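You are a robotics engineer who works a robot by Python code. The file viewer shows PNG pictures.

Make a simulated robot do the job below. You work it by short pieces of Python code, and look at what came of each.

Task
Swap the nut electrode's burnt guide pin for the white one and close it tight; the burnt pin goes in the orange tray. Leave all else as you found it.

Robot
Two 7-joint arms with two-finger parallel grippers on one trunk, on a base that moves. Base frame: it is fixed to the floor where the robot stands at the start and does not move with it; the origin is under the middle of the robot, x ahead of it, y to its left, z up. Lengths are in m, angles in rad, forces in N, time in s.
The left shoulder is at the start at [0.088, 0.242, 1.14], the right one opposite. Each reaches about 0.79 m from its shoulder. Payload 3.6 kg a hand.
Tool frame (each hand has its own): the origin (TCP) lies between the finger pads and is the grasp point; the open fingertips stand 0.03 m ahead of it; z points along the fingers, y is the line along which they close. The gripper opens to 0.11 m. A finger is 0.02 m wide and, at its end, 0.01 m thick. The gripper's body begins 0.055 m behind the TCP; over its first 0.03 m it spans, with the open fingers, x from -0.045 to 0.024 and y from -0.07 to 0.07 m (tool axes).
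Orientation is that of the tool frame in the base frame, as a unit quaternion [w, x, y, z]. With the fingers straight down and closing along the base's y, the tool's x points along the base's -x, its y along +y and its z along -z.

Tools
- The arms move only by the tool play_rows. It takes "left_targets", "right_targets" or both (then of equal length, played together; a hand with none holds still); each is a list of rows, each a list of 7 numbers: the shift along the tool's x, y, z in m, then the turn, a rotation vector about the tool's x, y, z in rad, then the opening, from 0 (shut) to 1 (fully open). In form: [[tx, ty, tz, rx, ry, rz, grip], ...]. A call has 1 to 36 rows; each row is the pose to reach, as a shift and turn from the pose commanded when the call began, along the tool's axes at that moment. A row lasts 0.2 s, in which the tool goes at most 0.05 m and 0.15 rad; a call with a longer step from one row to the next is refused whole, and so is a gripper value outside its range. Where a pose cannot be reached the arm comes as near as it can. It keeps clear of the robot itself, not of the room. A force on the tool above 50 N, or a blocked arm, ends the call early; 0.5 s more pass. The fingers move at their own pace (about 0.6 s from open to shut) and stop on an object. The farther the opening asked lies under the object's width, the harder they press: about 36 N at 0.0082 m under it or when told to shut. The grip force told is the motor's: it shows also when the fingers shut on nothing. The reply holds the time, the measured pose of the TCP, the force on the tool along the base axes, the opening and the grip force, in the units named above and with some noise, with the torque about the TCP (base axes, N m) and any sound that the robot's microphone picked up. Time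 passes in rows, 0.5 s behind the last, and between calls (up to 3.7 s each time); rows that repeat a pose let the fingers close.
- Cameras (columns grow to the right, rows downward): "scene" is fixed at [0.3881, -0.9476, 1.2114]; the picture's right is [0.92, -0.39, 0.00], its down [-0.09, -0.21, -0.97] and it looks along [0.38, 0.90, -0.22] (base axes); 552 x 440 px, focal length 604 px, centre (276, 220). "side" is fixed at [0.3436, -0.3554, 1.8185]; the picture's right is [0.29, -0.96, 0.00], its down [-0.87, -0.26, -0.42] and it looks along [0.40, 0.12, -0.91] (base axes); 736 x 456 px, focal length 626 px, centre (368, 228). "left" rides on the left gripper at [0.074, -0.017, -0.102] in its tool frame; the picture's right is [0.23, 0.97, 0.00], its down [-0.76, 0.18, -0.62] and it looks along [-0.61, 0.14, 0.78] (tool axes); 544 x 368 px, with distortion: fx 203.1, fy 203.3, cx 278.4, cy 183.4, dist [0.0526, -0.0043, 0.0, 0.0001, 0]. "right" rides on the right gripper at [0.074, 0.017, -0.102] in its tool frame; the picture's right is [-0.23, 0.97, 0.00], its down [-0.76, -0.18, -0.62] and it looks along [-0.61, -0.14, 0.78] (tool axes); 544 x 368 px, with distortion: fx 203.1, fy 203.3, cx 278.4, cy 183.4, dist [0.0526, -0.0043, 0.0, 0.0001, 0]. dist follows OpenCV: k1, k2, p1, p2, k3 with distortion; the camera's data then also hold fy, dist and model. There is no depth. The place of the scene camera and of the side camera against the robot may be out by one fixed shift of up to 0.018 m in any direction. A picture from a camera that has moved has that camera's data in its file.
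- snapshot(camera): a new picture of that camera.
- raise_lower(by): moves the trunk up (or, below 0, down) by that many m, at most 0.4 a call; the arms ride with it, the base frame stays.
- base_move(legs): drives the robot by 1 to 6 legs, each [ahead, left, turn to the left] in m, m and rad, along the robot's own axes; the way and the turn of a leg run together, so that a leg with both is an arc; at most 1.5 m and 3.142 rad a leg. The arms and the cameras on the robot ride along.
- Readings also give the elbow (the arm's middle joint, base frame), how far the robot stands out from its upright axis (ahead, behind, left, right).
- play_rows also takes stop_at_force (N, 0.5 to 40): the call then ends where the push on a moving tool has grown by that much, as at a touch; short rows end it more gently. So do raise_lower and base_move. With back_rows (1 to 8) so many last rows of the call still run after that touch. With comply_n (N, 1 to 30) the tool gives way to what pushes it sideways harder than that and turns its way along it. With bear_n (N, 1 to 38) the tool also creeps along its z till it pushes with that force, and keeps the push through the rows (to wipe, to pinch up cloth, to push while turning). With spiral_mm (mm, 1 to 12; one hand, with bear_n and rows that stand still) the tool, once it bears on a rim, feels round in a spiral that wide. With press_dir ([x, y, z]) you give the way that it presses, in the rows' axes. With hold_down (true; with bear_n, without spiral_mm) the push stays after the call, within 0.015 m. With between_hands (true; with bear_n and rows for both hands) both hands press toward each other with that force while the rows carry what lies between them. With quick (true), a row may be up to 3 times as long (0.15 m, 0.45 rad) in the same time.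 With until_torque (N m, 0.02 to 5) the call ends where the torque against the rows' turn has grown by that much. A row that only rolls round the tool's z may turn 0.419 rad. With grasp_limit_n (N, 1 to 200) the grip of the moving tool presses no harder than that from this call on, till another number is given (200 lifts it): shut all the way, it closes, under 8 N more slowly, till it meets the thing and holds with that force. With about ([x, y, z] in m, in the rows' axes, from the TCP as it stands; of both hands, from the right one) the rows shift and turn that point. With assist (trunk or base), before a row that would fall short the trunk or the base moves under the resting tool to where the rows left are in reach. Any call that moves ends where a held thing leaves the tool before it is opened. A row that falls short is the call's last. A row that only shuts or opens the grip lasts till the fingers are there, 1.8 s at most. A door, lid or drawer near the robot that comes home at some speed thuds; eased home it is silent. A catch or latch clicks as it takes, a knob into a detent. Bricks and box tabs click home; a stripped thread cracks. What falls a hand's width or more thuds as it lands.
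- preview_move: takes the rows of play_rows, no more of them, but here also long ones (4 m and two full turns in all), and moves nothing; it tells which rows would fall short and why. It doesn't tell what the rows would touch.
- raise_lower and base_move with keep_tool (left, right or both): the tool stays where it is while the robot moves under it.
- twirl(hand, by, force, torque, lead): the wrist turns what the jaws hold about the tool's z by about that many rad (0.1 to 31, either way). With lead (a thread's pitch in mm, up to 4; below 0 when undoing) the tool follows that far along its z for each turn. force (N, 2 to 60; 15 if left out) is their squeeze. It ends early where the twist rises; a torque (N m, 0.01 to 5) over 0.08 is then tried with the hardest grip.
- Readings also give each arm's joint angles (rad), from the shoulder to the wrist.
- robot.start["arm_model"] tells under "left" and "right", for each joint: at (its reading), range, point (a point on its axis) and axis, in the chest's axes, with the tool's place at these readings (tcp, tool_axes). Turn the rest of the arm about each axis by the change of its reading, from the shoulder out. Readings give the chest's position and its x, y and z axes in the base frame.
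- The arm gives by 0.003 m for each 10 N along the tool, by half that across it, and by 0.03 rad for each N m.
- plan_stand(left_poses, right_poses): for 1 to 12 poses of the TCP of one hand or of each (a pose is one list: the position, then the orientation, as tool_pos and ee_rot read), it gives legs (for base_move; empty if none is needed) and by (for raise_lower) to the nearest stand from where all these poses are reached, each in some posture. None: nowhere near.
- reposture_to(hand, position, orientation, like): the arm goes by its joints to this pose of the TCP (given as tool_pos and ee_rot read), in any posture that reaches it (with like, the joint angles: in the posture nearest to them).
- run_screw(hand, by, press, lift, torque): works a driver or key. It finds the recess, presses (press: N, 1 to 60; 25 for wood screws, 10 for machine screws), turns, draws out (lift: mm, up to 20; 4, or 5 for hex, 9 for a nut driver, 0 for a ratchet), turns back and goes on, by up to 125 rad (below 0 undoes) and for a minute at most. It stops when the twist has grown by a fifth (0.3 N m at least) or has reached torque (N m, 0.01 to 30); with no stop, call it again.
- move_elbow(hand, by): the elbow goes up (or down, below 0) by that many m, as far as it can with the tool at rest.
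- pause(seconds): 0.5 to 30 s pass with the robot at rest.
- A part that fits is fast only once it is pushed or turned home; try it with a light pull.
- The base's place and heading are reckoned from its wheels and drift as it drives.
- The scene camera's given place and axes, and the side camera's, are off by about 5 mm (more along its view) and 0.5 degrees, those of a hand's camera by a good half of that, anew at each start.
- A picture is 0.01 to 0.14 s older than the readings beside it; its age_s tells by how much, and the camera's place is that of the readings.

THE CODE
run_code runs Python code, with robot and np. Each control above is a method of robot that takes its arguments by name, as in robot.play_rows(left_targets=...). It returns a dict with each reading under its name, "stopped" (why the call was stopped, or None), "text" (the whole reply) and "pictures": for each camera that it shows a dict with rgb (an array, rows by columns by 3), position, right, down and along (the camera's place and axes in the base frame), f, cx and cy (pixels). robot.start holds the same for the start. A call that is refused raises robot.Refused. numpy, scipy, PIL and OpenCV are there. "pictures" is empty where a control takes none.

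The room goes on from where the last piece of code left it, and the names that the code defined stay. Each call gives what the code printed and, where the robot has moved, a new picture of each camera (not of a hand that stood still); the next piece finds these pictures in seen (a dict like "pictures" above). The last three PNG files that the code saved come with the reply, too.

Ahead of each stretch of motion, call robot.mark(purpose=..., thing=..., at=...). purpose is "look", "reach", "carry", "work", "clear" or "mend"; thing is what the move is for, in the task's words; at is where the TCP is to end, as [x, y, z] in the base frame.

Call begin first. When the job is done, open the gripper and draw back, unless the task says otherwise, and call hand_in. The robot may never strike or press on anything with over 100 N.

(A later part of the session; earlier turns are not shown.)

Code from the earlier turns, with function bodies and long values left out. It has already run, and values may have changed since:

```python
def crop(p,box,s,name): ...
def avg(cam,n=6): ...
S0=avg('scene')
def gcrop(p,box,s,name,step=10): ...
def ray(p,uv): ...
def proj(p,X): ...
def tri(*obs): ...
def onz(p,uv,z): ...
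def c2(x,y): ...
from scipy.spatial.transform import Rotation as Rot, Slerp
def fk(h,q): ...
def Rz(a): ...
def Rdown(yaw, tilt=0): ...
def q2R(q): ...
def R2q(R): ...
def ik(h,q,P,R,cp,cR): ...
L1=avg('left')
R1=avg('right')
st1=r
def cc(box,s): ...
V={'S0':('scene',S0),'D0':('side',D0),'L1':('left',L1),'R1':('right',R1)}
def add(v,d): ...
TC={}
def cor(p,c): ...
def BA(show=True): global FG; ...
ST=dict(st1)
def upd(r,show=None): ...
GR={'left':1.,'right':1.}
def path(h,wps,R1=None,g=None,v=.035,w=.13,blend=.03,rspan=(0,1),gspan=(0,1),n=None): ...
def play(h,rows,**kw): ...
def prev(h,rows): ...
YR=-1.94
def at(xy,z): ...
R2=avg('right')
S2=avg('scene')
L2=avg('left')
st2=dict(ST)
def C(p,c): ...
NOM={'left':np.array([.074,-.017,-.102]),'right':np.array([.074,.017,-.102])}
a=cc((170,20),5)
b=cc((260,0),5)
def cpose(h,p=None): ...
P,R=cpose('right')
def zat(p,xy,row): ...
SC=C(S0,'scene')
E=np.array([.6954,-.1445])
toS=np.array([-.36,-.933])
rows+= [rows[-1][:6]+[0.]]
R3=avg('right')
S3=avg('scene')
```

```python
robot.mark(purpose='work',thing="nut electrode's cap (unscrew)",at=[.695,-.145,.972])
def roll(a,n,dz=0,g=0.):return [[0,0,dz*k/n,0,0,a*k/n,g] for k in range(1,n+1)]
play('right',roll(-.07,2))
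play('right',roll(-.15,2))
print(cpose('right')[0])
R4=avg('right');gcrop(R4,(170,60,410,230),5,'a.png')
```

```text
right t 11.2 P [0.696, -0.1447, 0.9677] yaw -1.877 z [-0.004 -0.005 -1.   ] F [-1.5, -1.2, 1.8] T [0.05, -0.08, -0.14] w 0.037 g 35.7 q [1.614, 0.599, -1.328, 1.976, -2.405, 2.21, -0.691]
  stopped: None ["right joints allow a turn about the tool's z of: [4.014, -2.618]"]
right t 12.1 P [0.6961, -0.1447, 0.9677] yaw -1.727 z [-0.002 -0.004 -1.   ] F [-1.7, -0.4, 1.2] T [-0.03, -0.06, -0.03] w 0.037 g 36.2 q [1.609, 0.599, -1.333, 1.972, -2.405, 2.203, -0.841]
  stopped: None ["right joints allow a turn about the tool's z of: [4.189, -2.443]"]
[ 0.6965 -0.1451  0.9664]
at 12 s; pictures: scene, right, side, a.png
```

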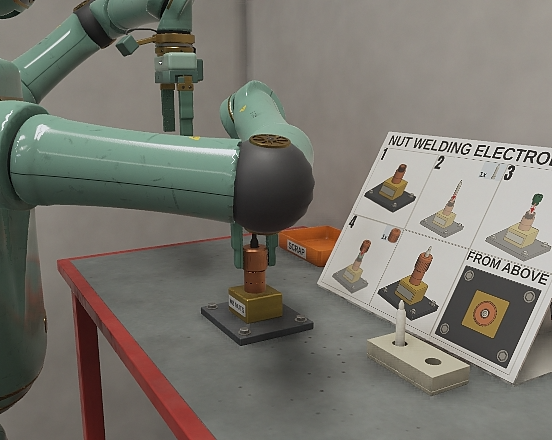

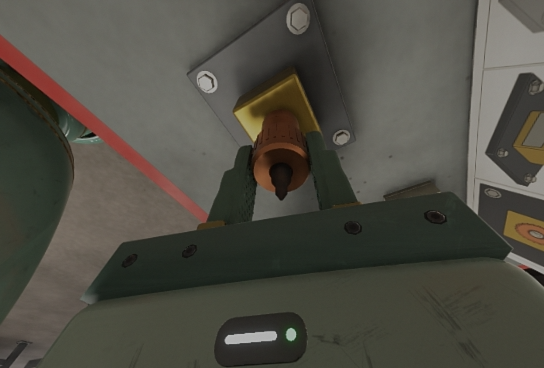

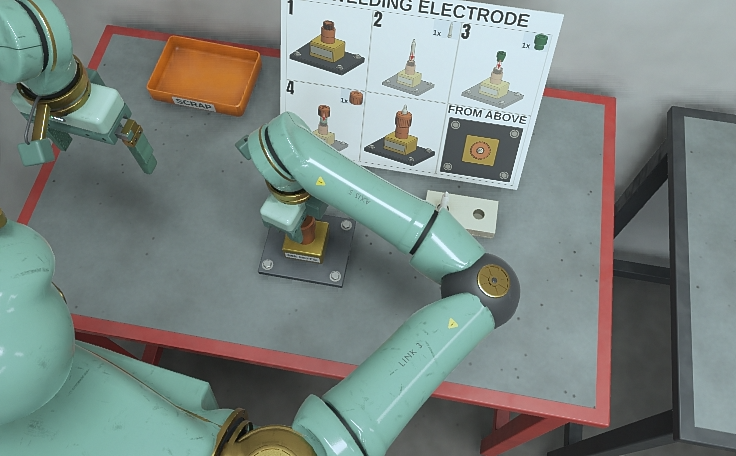

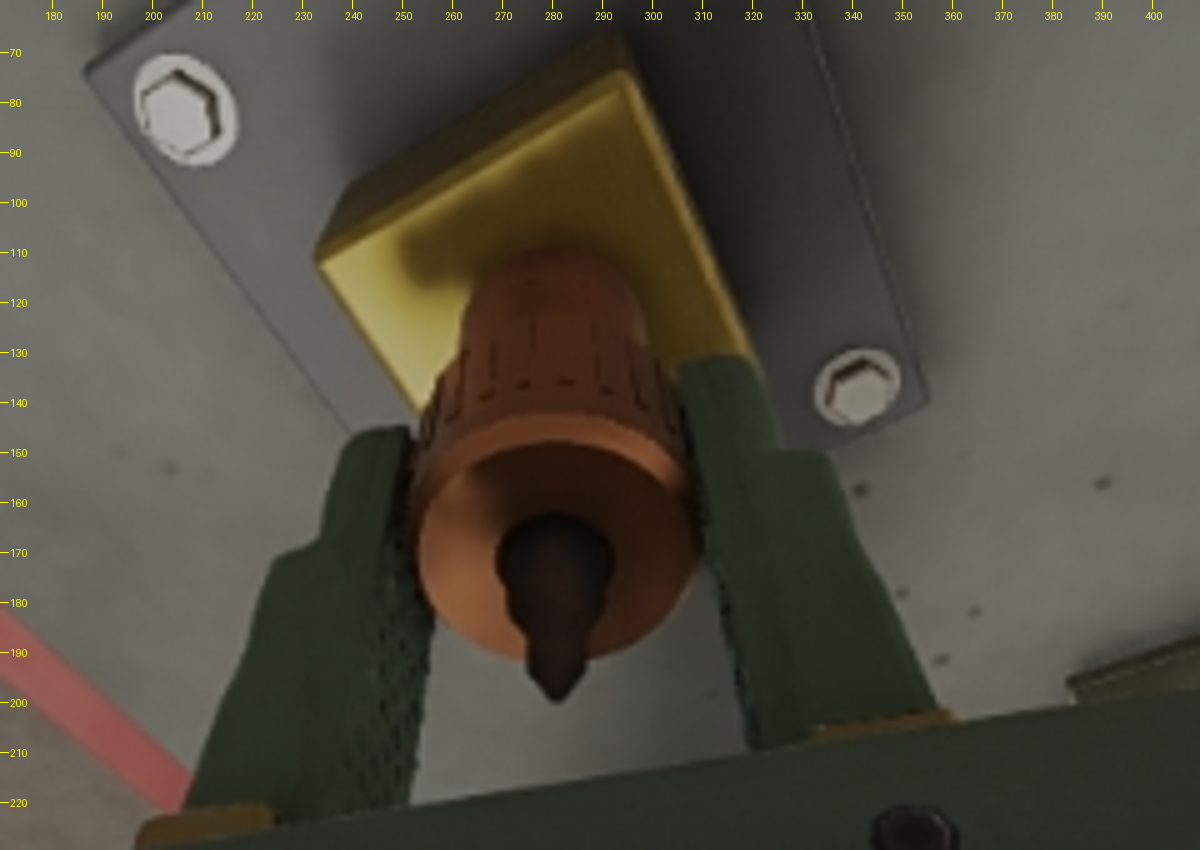

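```python
def pose(h):
    P,R=cpose(h);P2,R2_=np.array(ST[h+'_tool_pos']),q2R(ST[h+'_ee_rot'])
    return (P+P2)/2,Rot.from_matrix([R,R2_]).mean().as_matrix()
r=upd(robot.twirl(hand='right',by=-13,lead=-2.5,force=20),'right');print(pose('right'))
R5=avg('right');S5=avg('scene')
gcrop(R5,(170,60,410,230),5,'a.png');gcrop(S5,(195,190,320,300),8,'b.png')
```

```text
right t 43.1 P [0.695, -0.1439, 0.9736] yaw -1.284 z [ 0.003 -0.002 -1.   ] F [0.4, -0.4, 0.2] T [-0.01, -0.04, -0.02] w 0.0565 g 0.0 q [1.948, 0.609, -1.714, 1.976, -2.004, 1.787, -1.061]
  stopped: None ['fingers rolled: -13.003', 'strokes: 6']
(array([ 0.6953, -0.1436,  0.9741]), array([[-0.2823,  0.9593,  0.0038],
       [ 0.9593,  0.2823, -0.003 ],
       [-0.004 ,  0.0028, -1.    ]]))
at 43 s; pictures: scene, right, side, a.png, b.png
```

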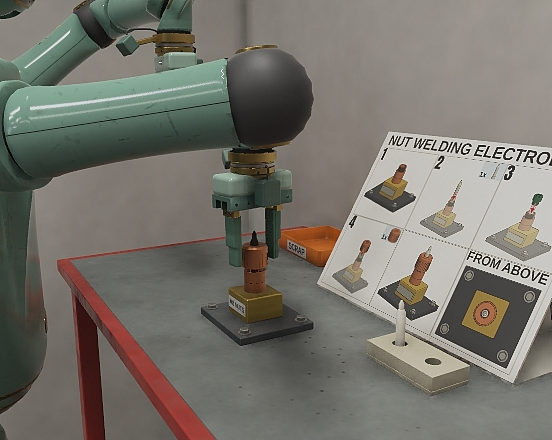

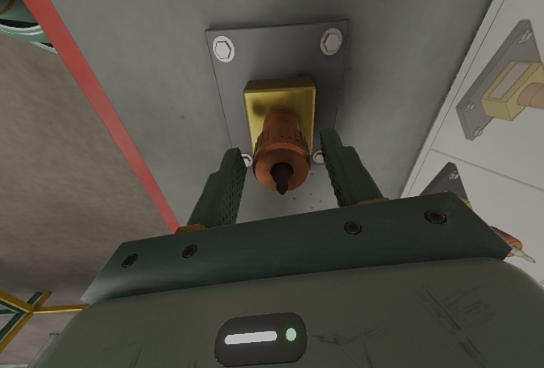

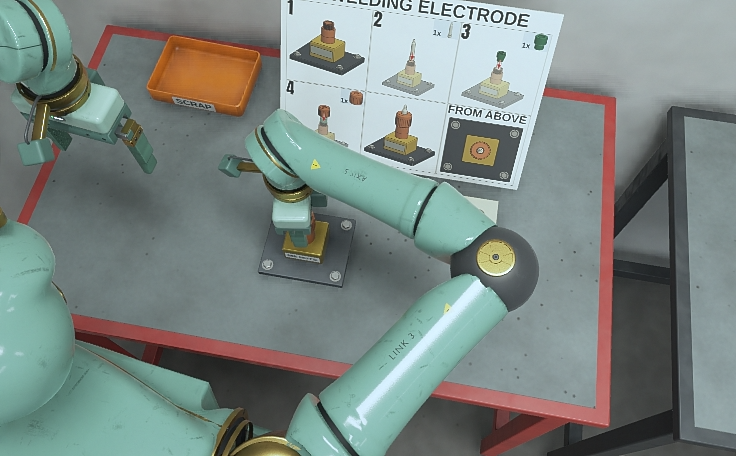

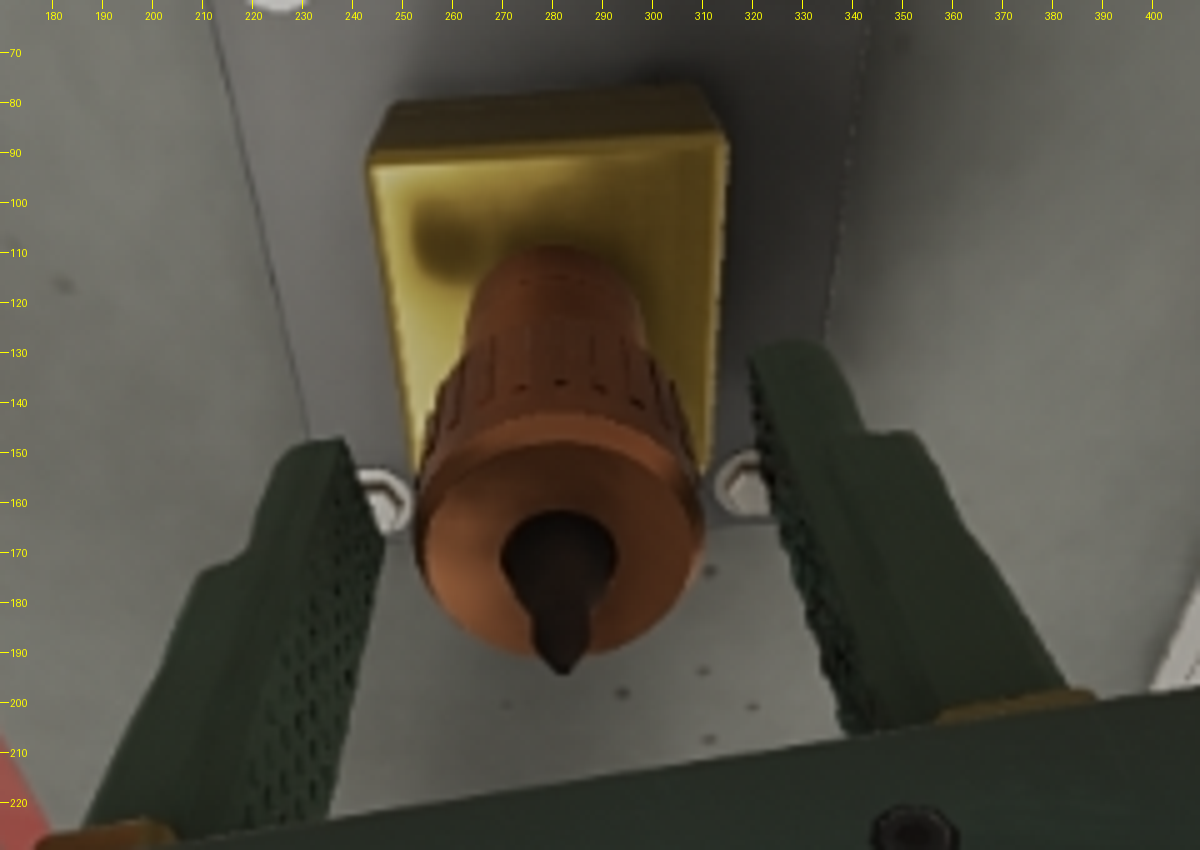

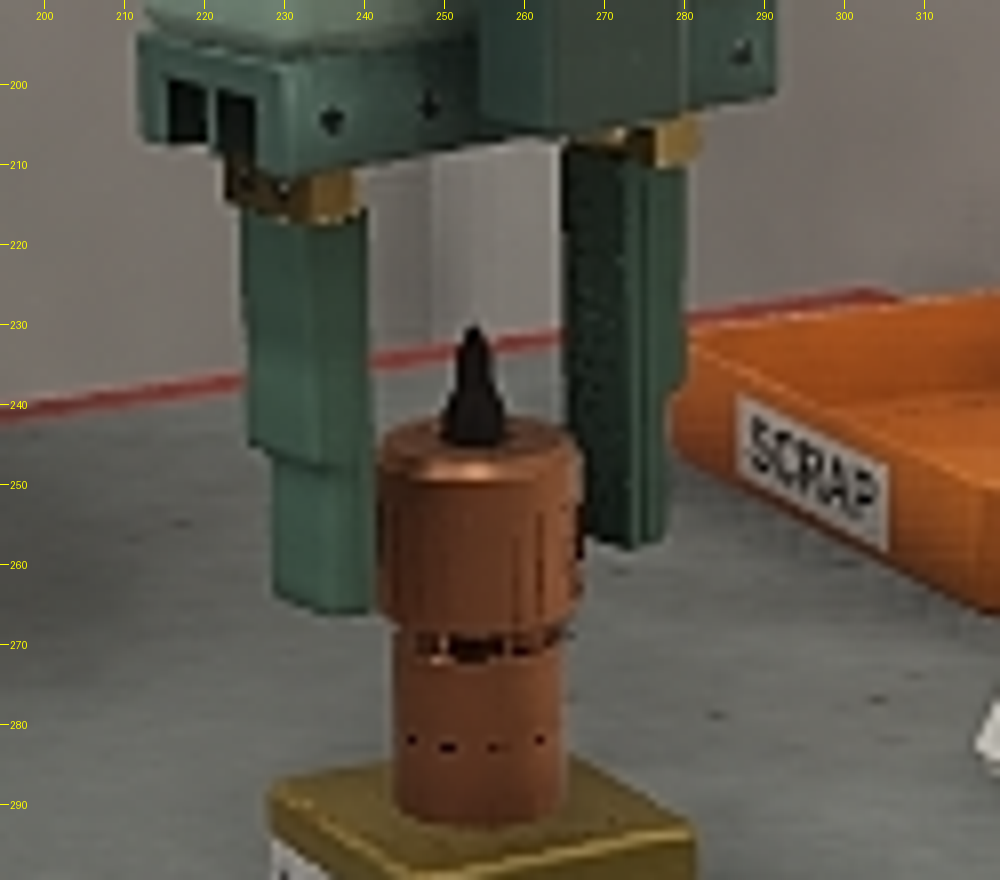

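```python
r=upd(robot.twirl(hand='right',by=-20,lead=-1.5,force=20),'right');print(pose('right'))
R6=avg('right');S6=avg('scene')
gcrop(R6,(170,60,410,230),5,'a.png');gcrop(S6,(195,190,320,300),8,'b.png')
```

```text
right t 100.2 P [0.6967, -0.1456, 0.9776] yaw -0.128 z [-0.006  0.004 -1.   ] F [-0.6, -0.4, -0.1] T [0.03, 0.02, -0.02] w 0.0561 g 0.1 q [2.093, 0.59, -1.874, 1.97, -1.84, 1.627, -2.185]
  stopped: None ['fingers rolled: -20.001', 'strokes: 8']
(array([ 0.6964, -0.1446,  0.9775]), array([[-0.9918,  0.1273, -0.0057],
       [ 0.1273,  0.9919,  0.0055],
       [ 0.0063,  0.0047, -1.    ]]))
at 100 s; pictures: scene, right, side, a.png, b.png
```

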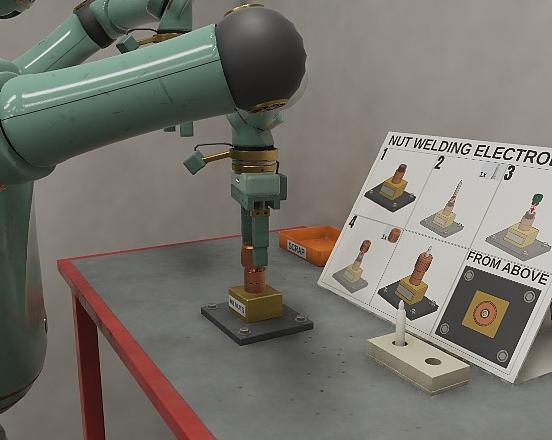

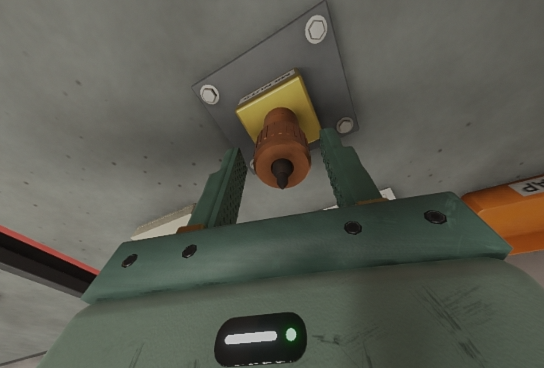

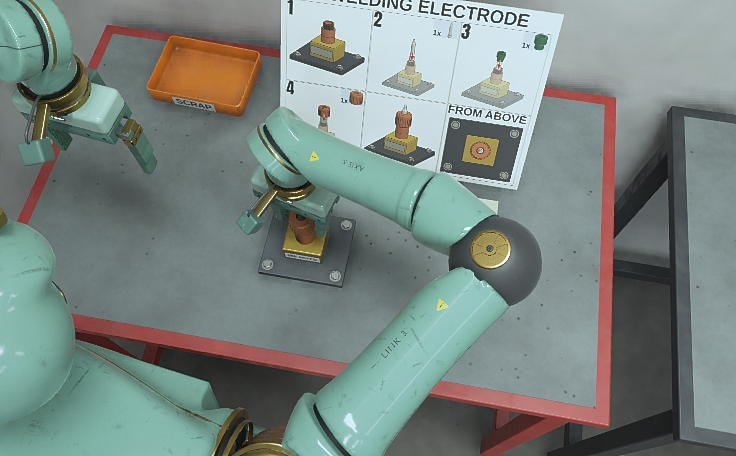

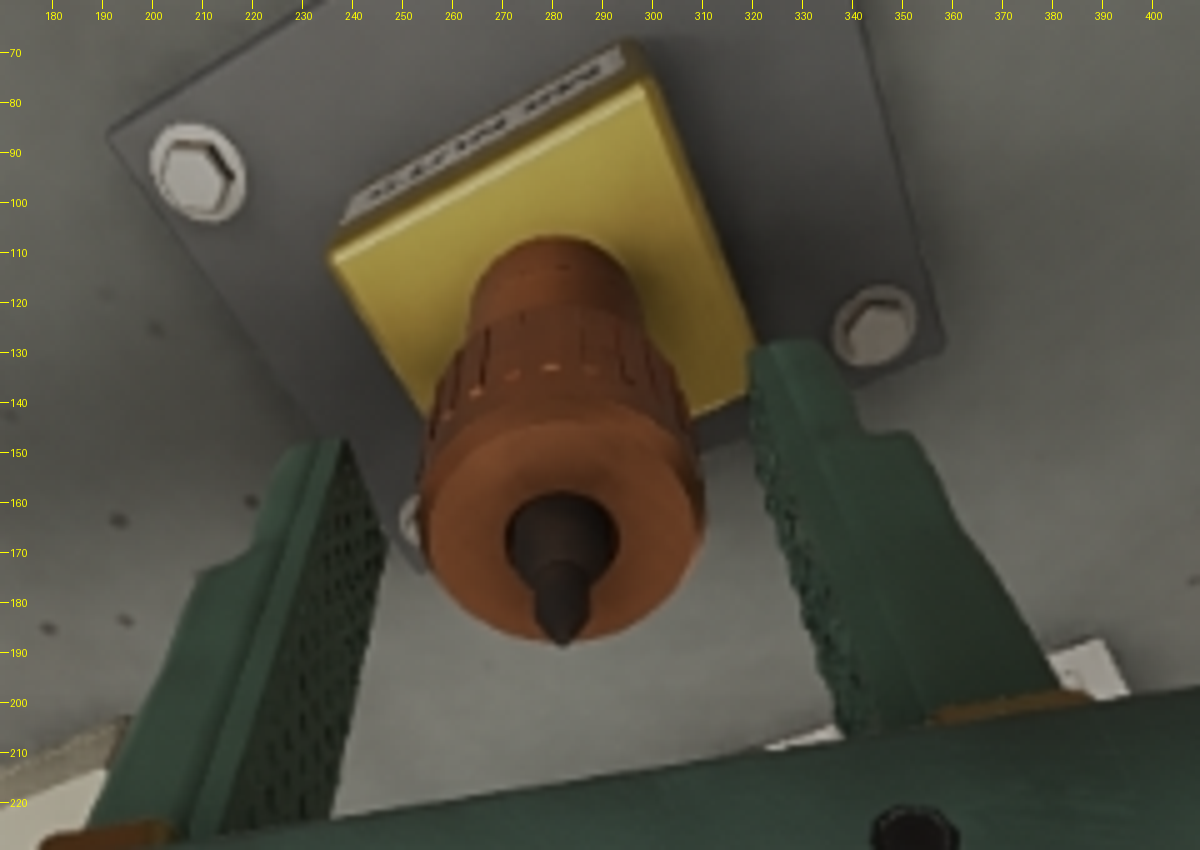

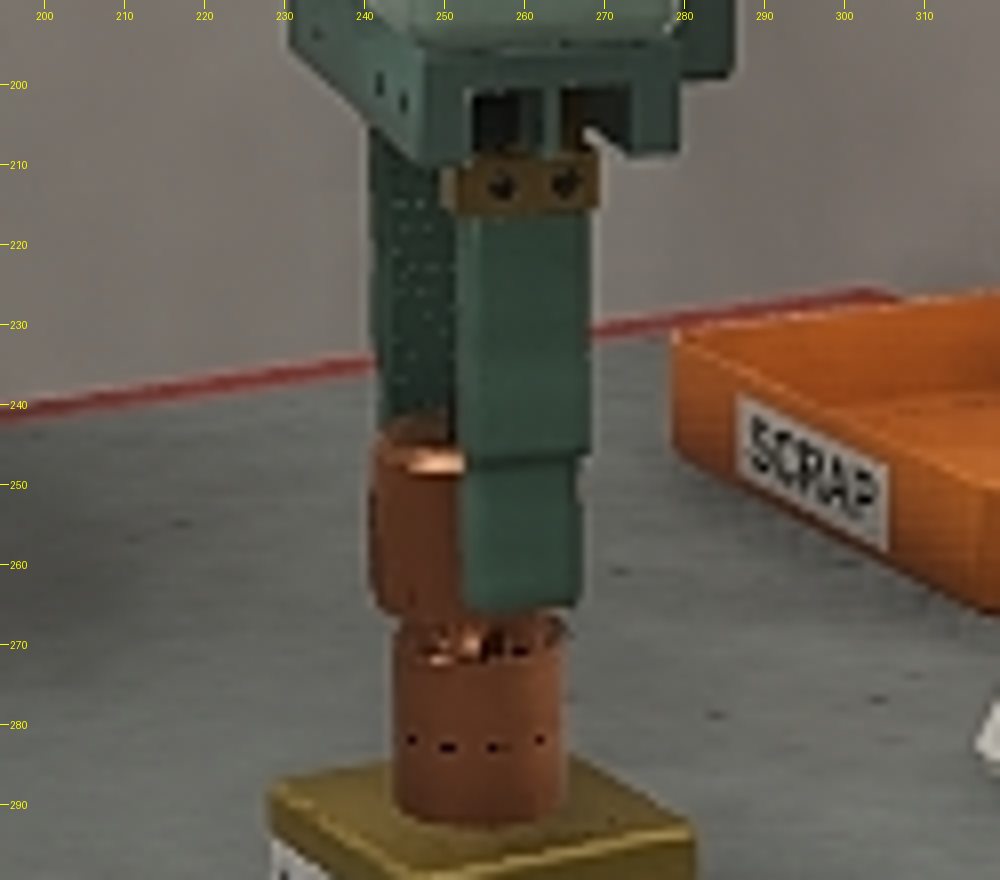

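```python
print(r['text'])
for S in (S3,S5,S6):
    print(S['rgb'][243:254,247:251,0].mean(1).round())
GR['right']=.0561/.11
robot.mark(purpose='carry',thing="nut electrode's cap",at=[.695,-.145,1.0])
rows=path('right',[at(E,.9735)],Rdown(-.128),g=.046/.11,n=2)
rows+=[rows[-1][:6]+[0.]]
play('right',rows);Pcap=pose('right');print(Pcap[0])
play('right',[[0,0,-.002*k,0,0,0,0] for k in range(1,7)],stop_at_force=6);print(pose('right')[0])
R7=avg('right');S7=avg('scene')
gcrop(R7,(170,60,410,230),5,'a.png');gcrop(S7,(195,190,320,300),8,'b.png')
```

```text
t: 100.2
left_tool_pos: [0.6445, 0.084, 1.1461]
left_ee_rot: [-0.001, -0.001, 1.0, 0.001]
left_contact_force: [0.2, -0.2, 0.3]
left_mean force: [-0.13, -0.02, 0.2]
left_torque: [-0.01, 0.01, 0.01]
left_width: 0.11
left_grasp_force: 0.1
left_joint angles: [2.457, 0.548, -1.728, 1.925, 2.819, -1.922, 1.953]
left_elbow: [0.5518, 0.3574, 1.3183]
right_tool_pos: [0.6967, -0.1456, 0.9776]
right_ee_rot: [-0.003, 0.064, 0.998, 0.002]
right_contact_force: [-0.6, -0.4, -0.1]
right_mean force: [-0.2, -0.37, -0.37]
right_torque: [0.03, 0.02, -0.02]
right_width: 0.0561
right_grasp_force: 0.1
right_joint angles: [2.093, 0.59, -1.874, 1.97, -1.84, 1.627, -2.185]
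right_elbow: [0.5964, -0.4122, 1.2227]
trunk travel left (down, up): [-0.257, 0.506]
robot x, y, heading: [0.2473, -0.0191, 0.0]
stands out: [0.509, 0.289, 0.443, 0.46]
chest position: [0.3141, -0.0205, 1.143]
chest axes: [[0.9819, 0.0001, -0.1894], [-0.0001, 1.0, 0.0], [0.1894, 0.0, 0.9819]]
fingers rolled: -20.001
strokes: 8
[100.  75.  73.  76.  82.  84. 127. 188. 205.  70.  82.]
[ 73.  64.  77.  83.  95. 120. 134.  56.  63.  63.  66.]
[ 63.  62.  52. 129. 198. 213.  66.  78.  78.  79.  79.]
right t 101.5 P [0.6946, -0.1457, 0.974] yaw -0.126 z [ 0.004 -0.002 -1.   ] F [0.7, -1.2, 0.8] T [-0.05, 0.03, 0.03] w 0.0359 g 36.3 q [2.087, 0.586, -1.88, 1.979, -1.854, 1.62, -2.168]
  stopped: None ["right joints allow a turn about the tool's z of: [5.76, -0.873]"]
[ 0.6948 -0.1446  0.9742]
right t 103.1 P [0.6952, -0.1449, 0.9859] yaw -0.128 z [ 0.002 -0.    -1.   ] F [-0.2, -0.7, -1.5] T [0.0, 0.02, 0.02] w 0.0359 g 36.5 q [2.11, 0.588, -1.868, 1.974, -1.833, 1.642, -2.187]
  stopped: None ["right joints allow a turn about the tool's z of: [5.76, -0.698]"]
[ 0.6956 -0.1442  0.9864]
at 103 s; pictures: scene, right, side, a.png, b.png
```

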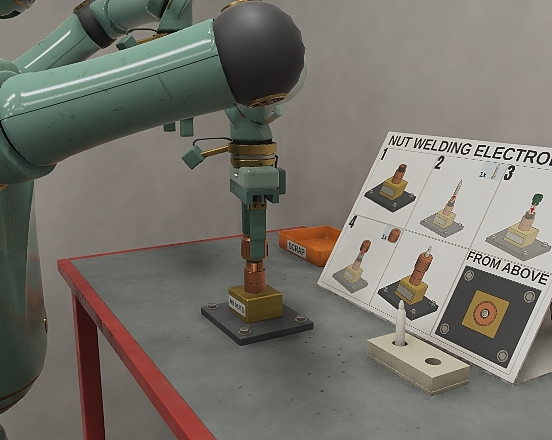

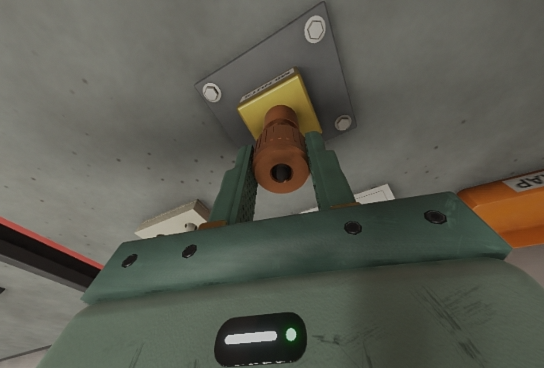

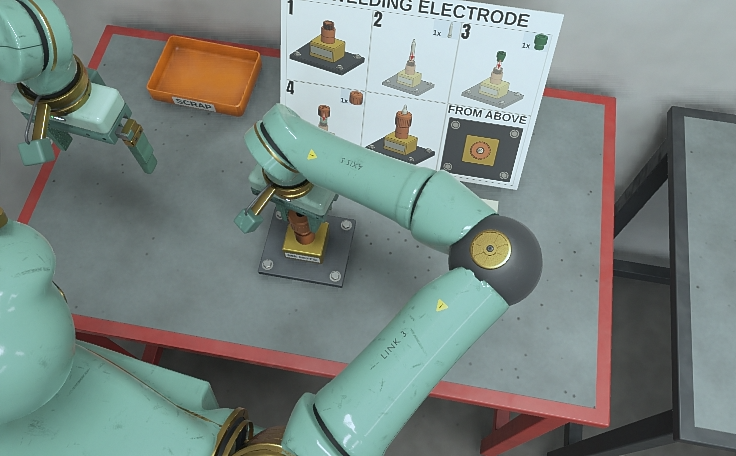

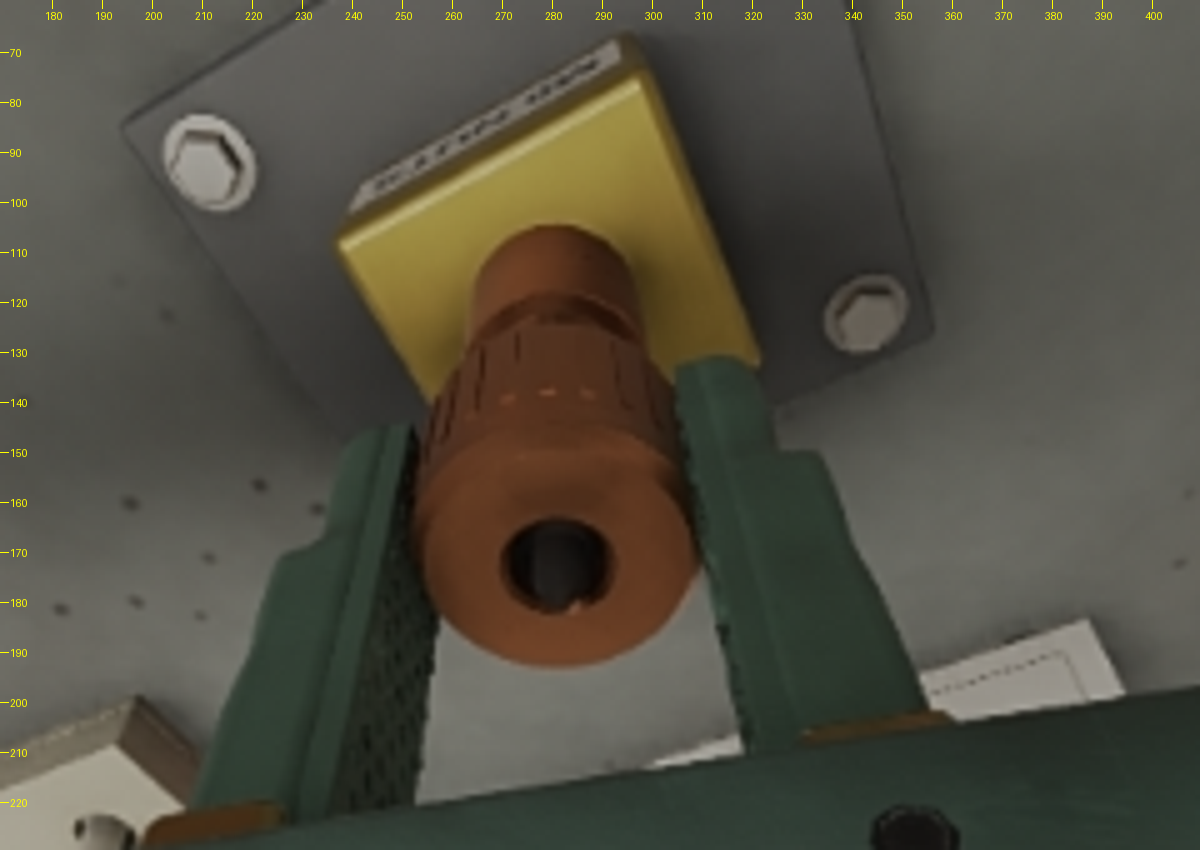

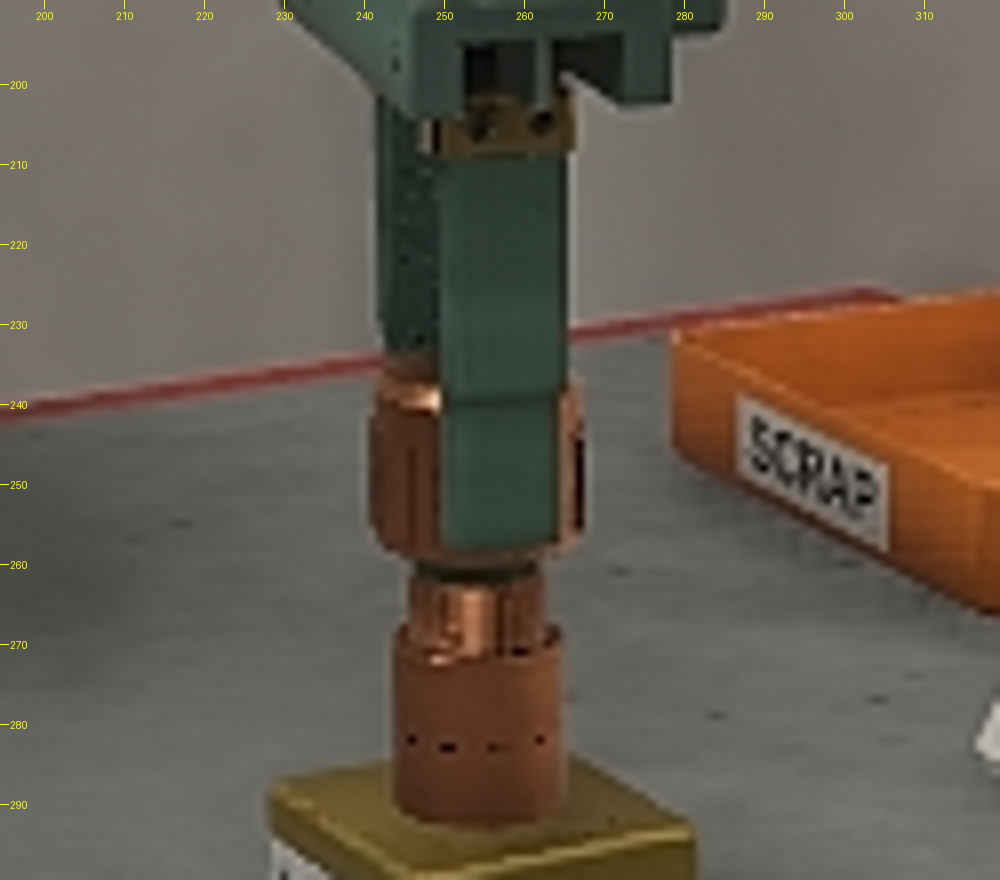

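```python
CAPXY=np.array([.675,-.30])
robot.mark(purpose='carry',thing="nut electrode's cap",at=[.675,-.30,.886])
play('right',path('right',[at(E,1.043)],Rdown(-.128),v=.012));print(pose('right')[0])
R8=avg('right');S8=avg('scene');L8=avg('left')
gcrop(L8,(0,0,220,160),5,'a.png');gcrop(S8,(215,190,300,300),10,'b.png')
```

```text
right t 104.6 P [0.6948, -0.1462, 1.0425] yaw -0.128 z [ 0.002 -0.    -1.   ] F [-0.4, -0.3, -2.3] T [0.01, 0.0, 0.0] w 0.0359 g 35.8 q [2.222, 0.592, -1.822, 1.937, -1.751, 1.751, -2.278]
  stopped: None ["right joints allow a turn about the tool's z of: [5.934, -0.698]"]
[ 0.6948 -0.1458  1.0429]
at 105 s; pictures: scene, right, side, a.png, b.png
```

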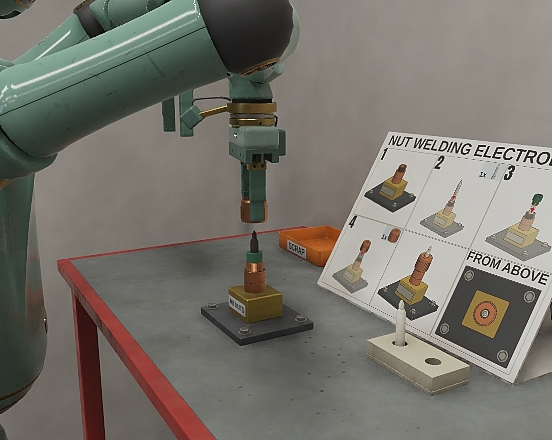

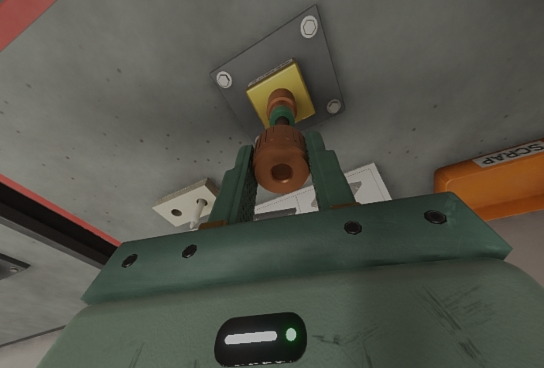

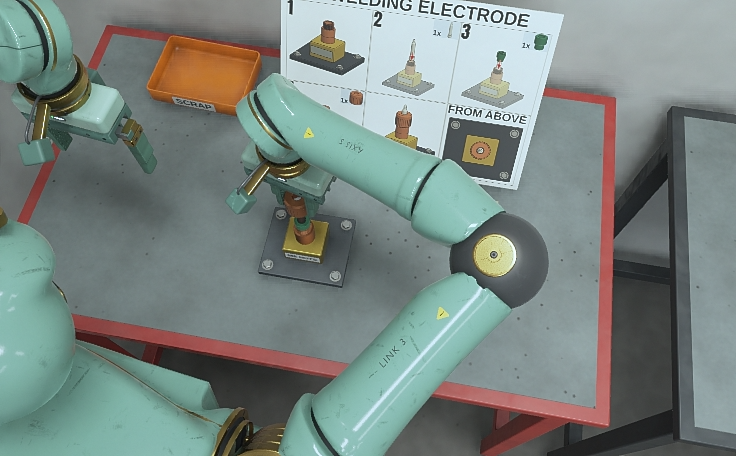

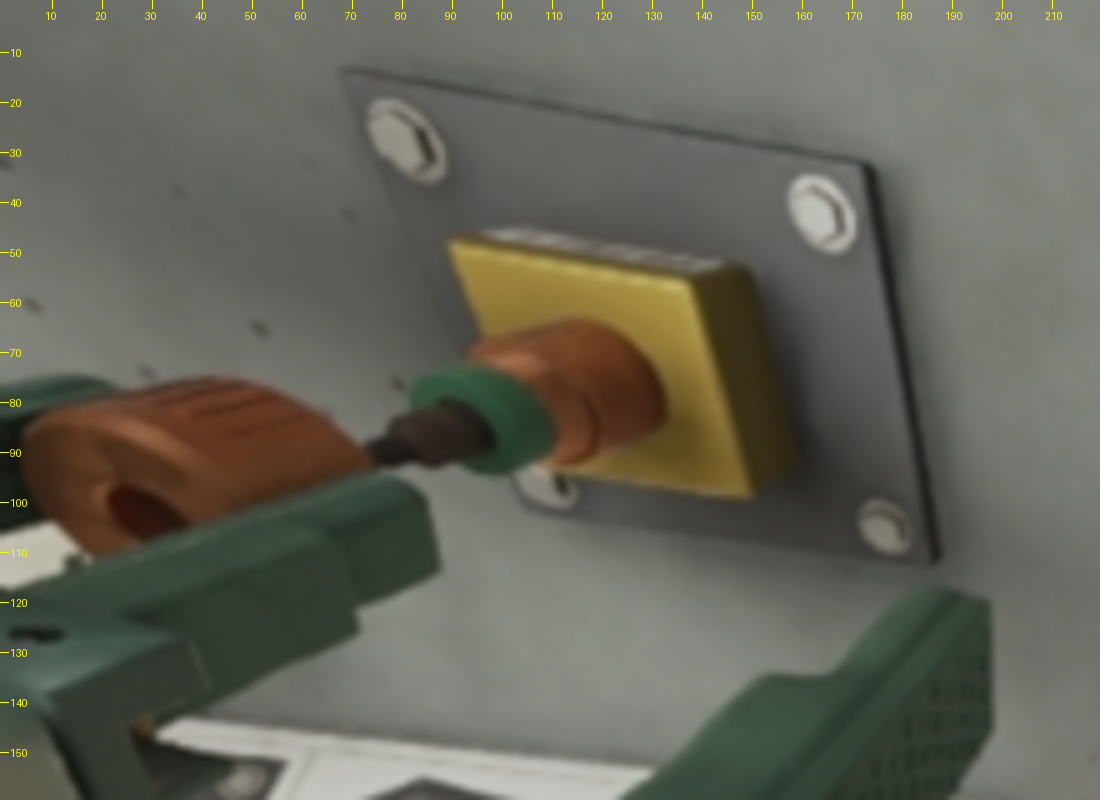

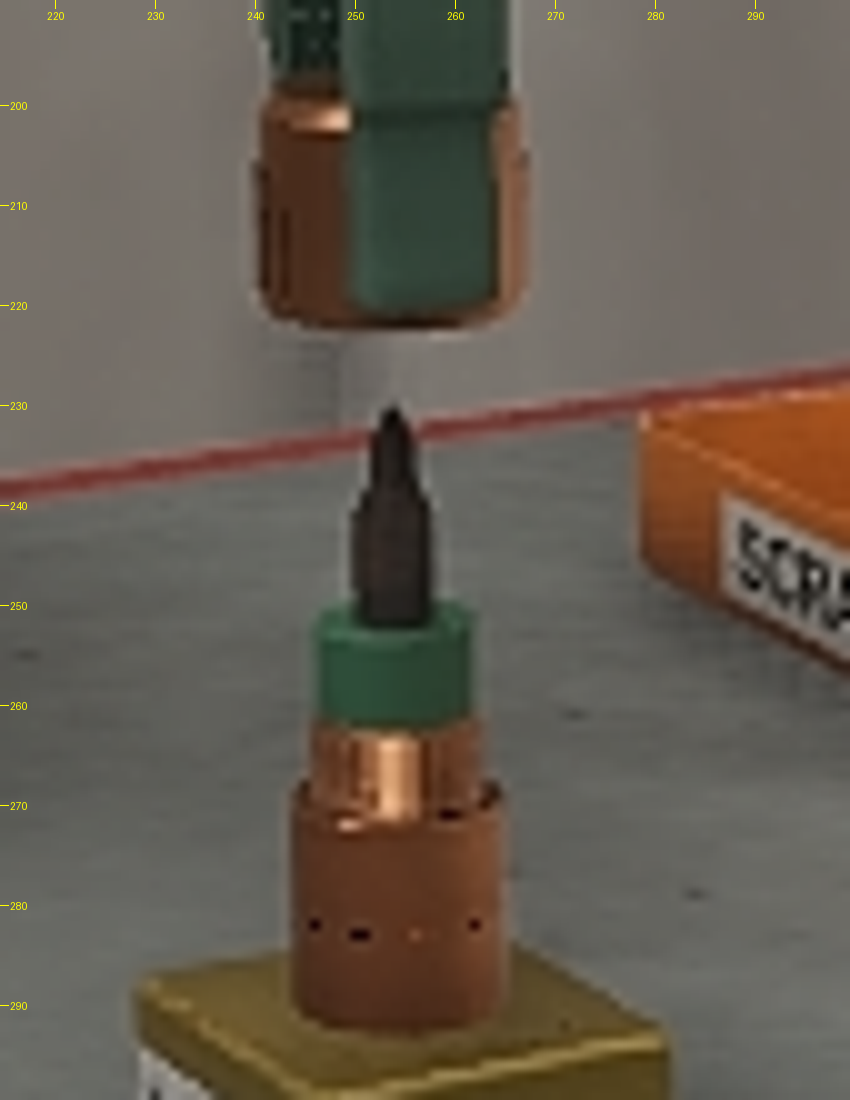

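```python
print('sleeve top',zat(SC,E+.0115*toS,253.2),'bottom',zat(SC,E+.0118*toS,262.3),'cap bottom',zat(SC,E+.0175*toS,222.6))
CAPXY=np.array([.71,-.365]);YC=-.7
robot.mark(purpose='carry',thing="nut electrode's cap",at=[.71,-.365,.886])
rows=path('right',[at(E+[.005,-.07],1.045),at(CAPXY,.96),at(CAPXY,.895)],Rdown(YC),blend=.04)
prev('right',rows);play('right',rows);print(pose('right')[0])
play('right',[[0,0,.0015*k,0,0,0,0] for k in range(1,10)],stop_at_force=3);print(pose('right')[0])
R9=avg('right');S9=avg('scene')
gcrop(R9,(170,60,410,230),5,'a.png');gcrop(S9,(280,290,420,400),8,'b.png')
```

```text
sleeve top 0.9581 bottom 0.9444 cap bottom 1.005
every row is in reach
right t 107.2 P [0.7095, -0.3669, 0.8956] yaw -0.698 z [-0.005 -0.002 -1.   ] F [-0.1, 0.0, -1.8] T [-0.02, 0.04, 0.0] w 0.0359 g 36.0 q [2.007, 1.136, -2.054, 1.92, -2.016, 1.545, -2.138]
  stopped: None ["right joints allow a turn about the tool's z of: [5.236, -0.873]"]
[ 0.7092 -0.3658  0.8961]
right t 109.7 P [0.7099, -0.3646, 0.884] yaw -0.698 z [-0.003 -0.003 -1.   ] F [-0.5, -0.5, -0.5] T [-0.03, -0.03, 0.0] w 0.0359 g 36.0 q [1.979, 1.129, -2.054, 1.913, -2.021, 1.515, -2.124]
  stopped: stopped in row 9 (right hand): the force on the tool changed by as much as was asked; the commanded pose now lies on the row's line, as far along as the tool got ["right joints allow a turn about the tool's z of: [5.236, -0.873]", "stopped in row 9 (right hand): the force on the tool changed by as much as was asked; the commanded pose now lies on the row's line, as far along as the tool got"]
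[ 0.71   -0.3643  0.8848]
at 110 s; pictures: scene, right, side, a.png, b.png
```

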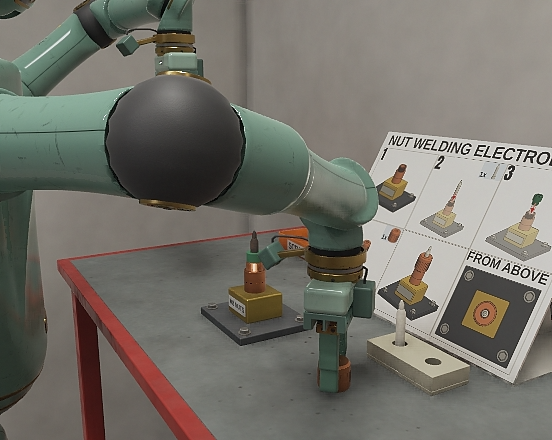

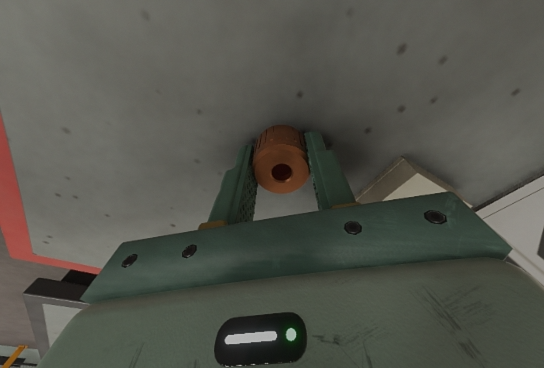

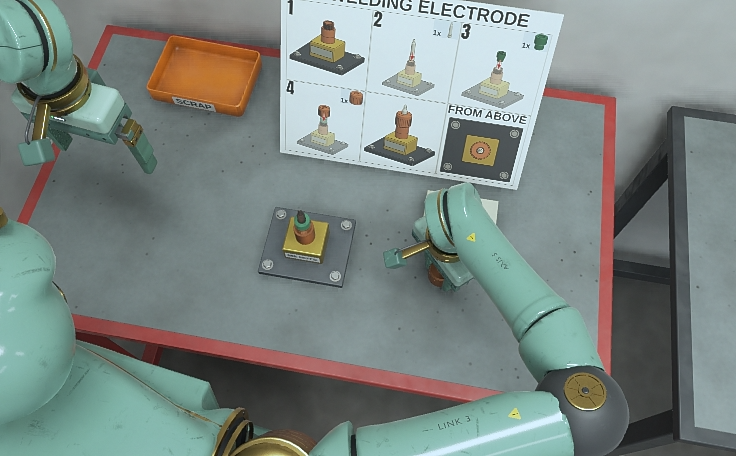

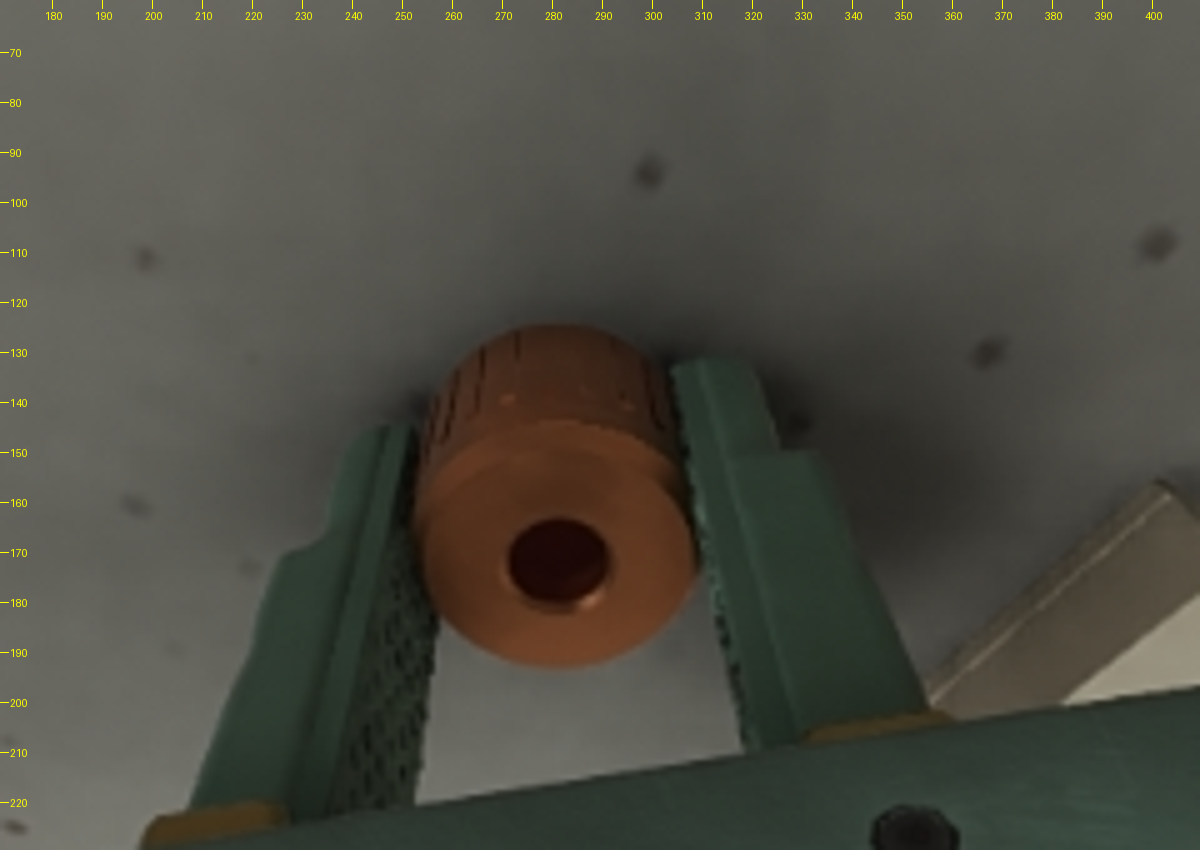

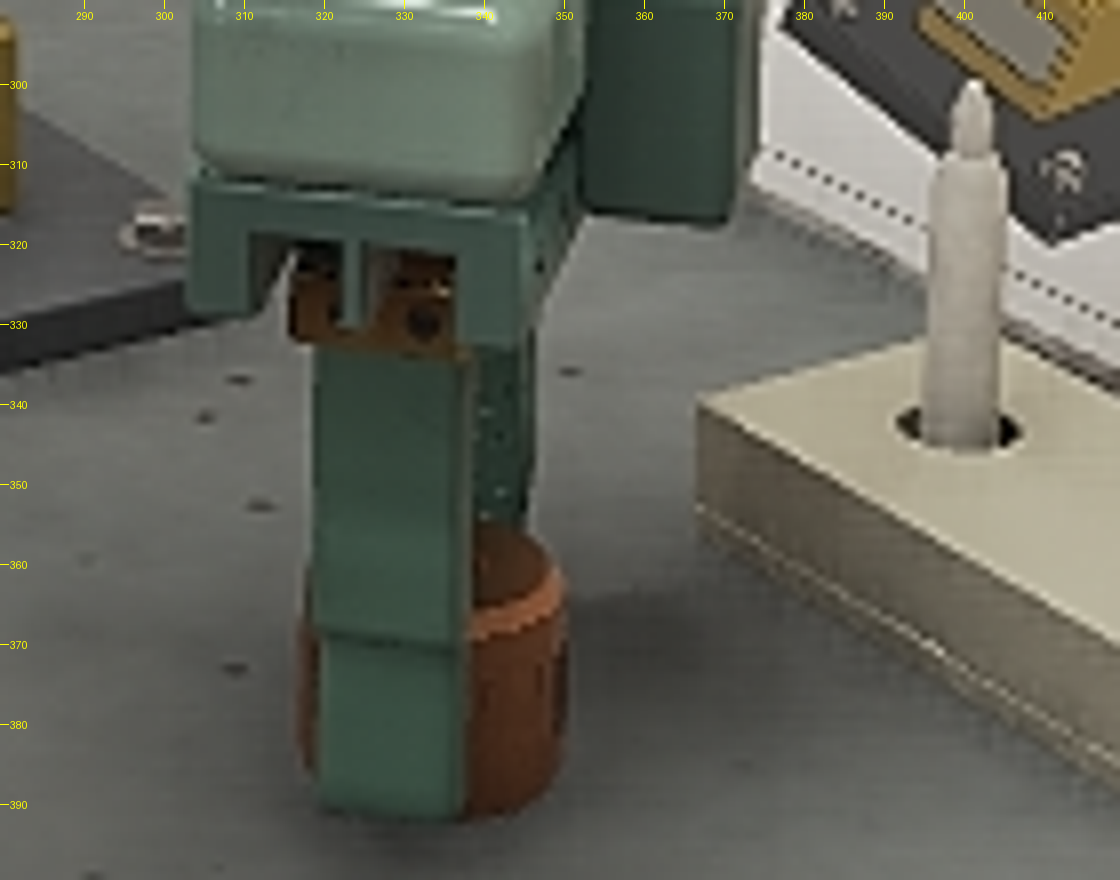

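```python
CAPP=pose('right')
robot.mark(purpose='clear',thing="nut electrode's cap",at=[.71,-.365,1.0])
g=.05/.11
rows=[[0,0,0,0,0,0,g]];GR['right']=g
rows+=path('right',[at(CAPXY,1.0)],Rdown(YC))
play('right',rows)
YL=-.6
robot.mark(purpose='reach',thing="green sleeve round the burnt pin",at=[.695,-.145,.977])
rows=path('left',[at(E+[0,.02],1.08),at(E,1.05),at(E,1.015)],Rdown(YL),g=.042/.11)
prev('left',rows);play('left',rows);print(pose('left'))
L10=avg('left');S10=avg('scene');st10=dict(ST)
gcrop(L10,(150,20,390,220),5,'a.png');gcrop(S10,(215,190,300,300),10,'b.png')
```

```text
right t 111.5 P [0.7096, -0.3667, 0.9998] yaw -0.705 z [ 0.002 -0.001 -1.   ] F [-0.5, -0.3, 0.3] T [-0.03, 0.03, 0.03] w 0.0499 g 0.1 q [2.236, 1.152, -1.99, 1.923, -1.976, 1.848, -2.295]
  stopped: None ["right joints allow a turn about the tool's z of: [5.411, -0.698]"]
every row is in reach
left t 114.9 P [0.6937, -0.1428, 1.0144] yaw -0.599 z [-0.002  0.001 -1.   ] F [0.6, -0.7, -0.4] T [0.03, 0.02, -0.01] w 0.0411 g 0.1 q [1.995, -0.169, -1.641, 1.285, 2.414, -1.855, 1.429]
  stopped: None ["left joints allow a turn about the tool's z of: [5.061, -1.92]"]
(array([ 0.6942, -0.1428,  1.0152]), array([[-0.8262,  0.5633, -0.0016],
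       [ 0.5633,  0.8262,  0.0015],
       [ 0.0022,  0.0003, -1.    ]]))
at 115 s; pictures: scene, right, left, side, a.png, b.png
```

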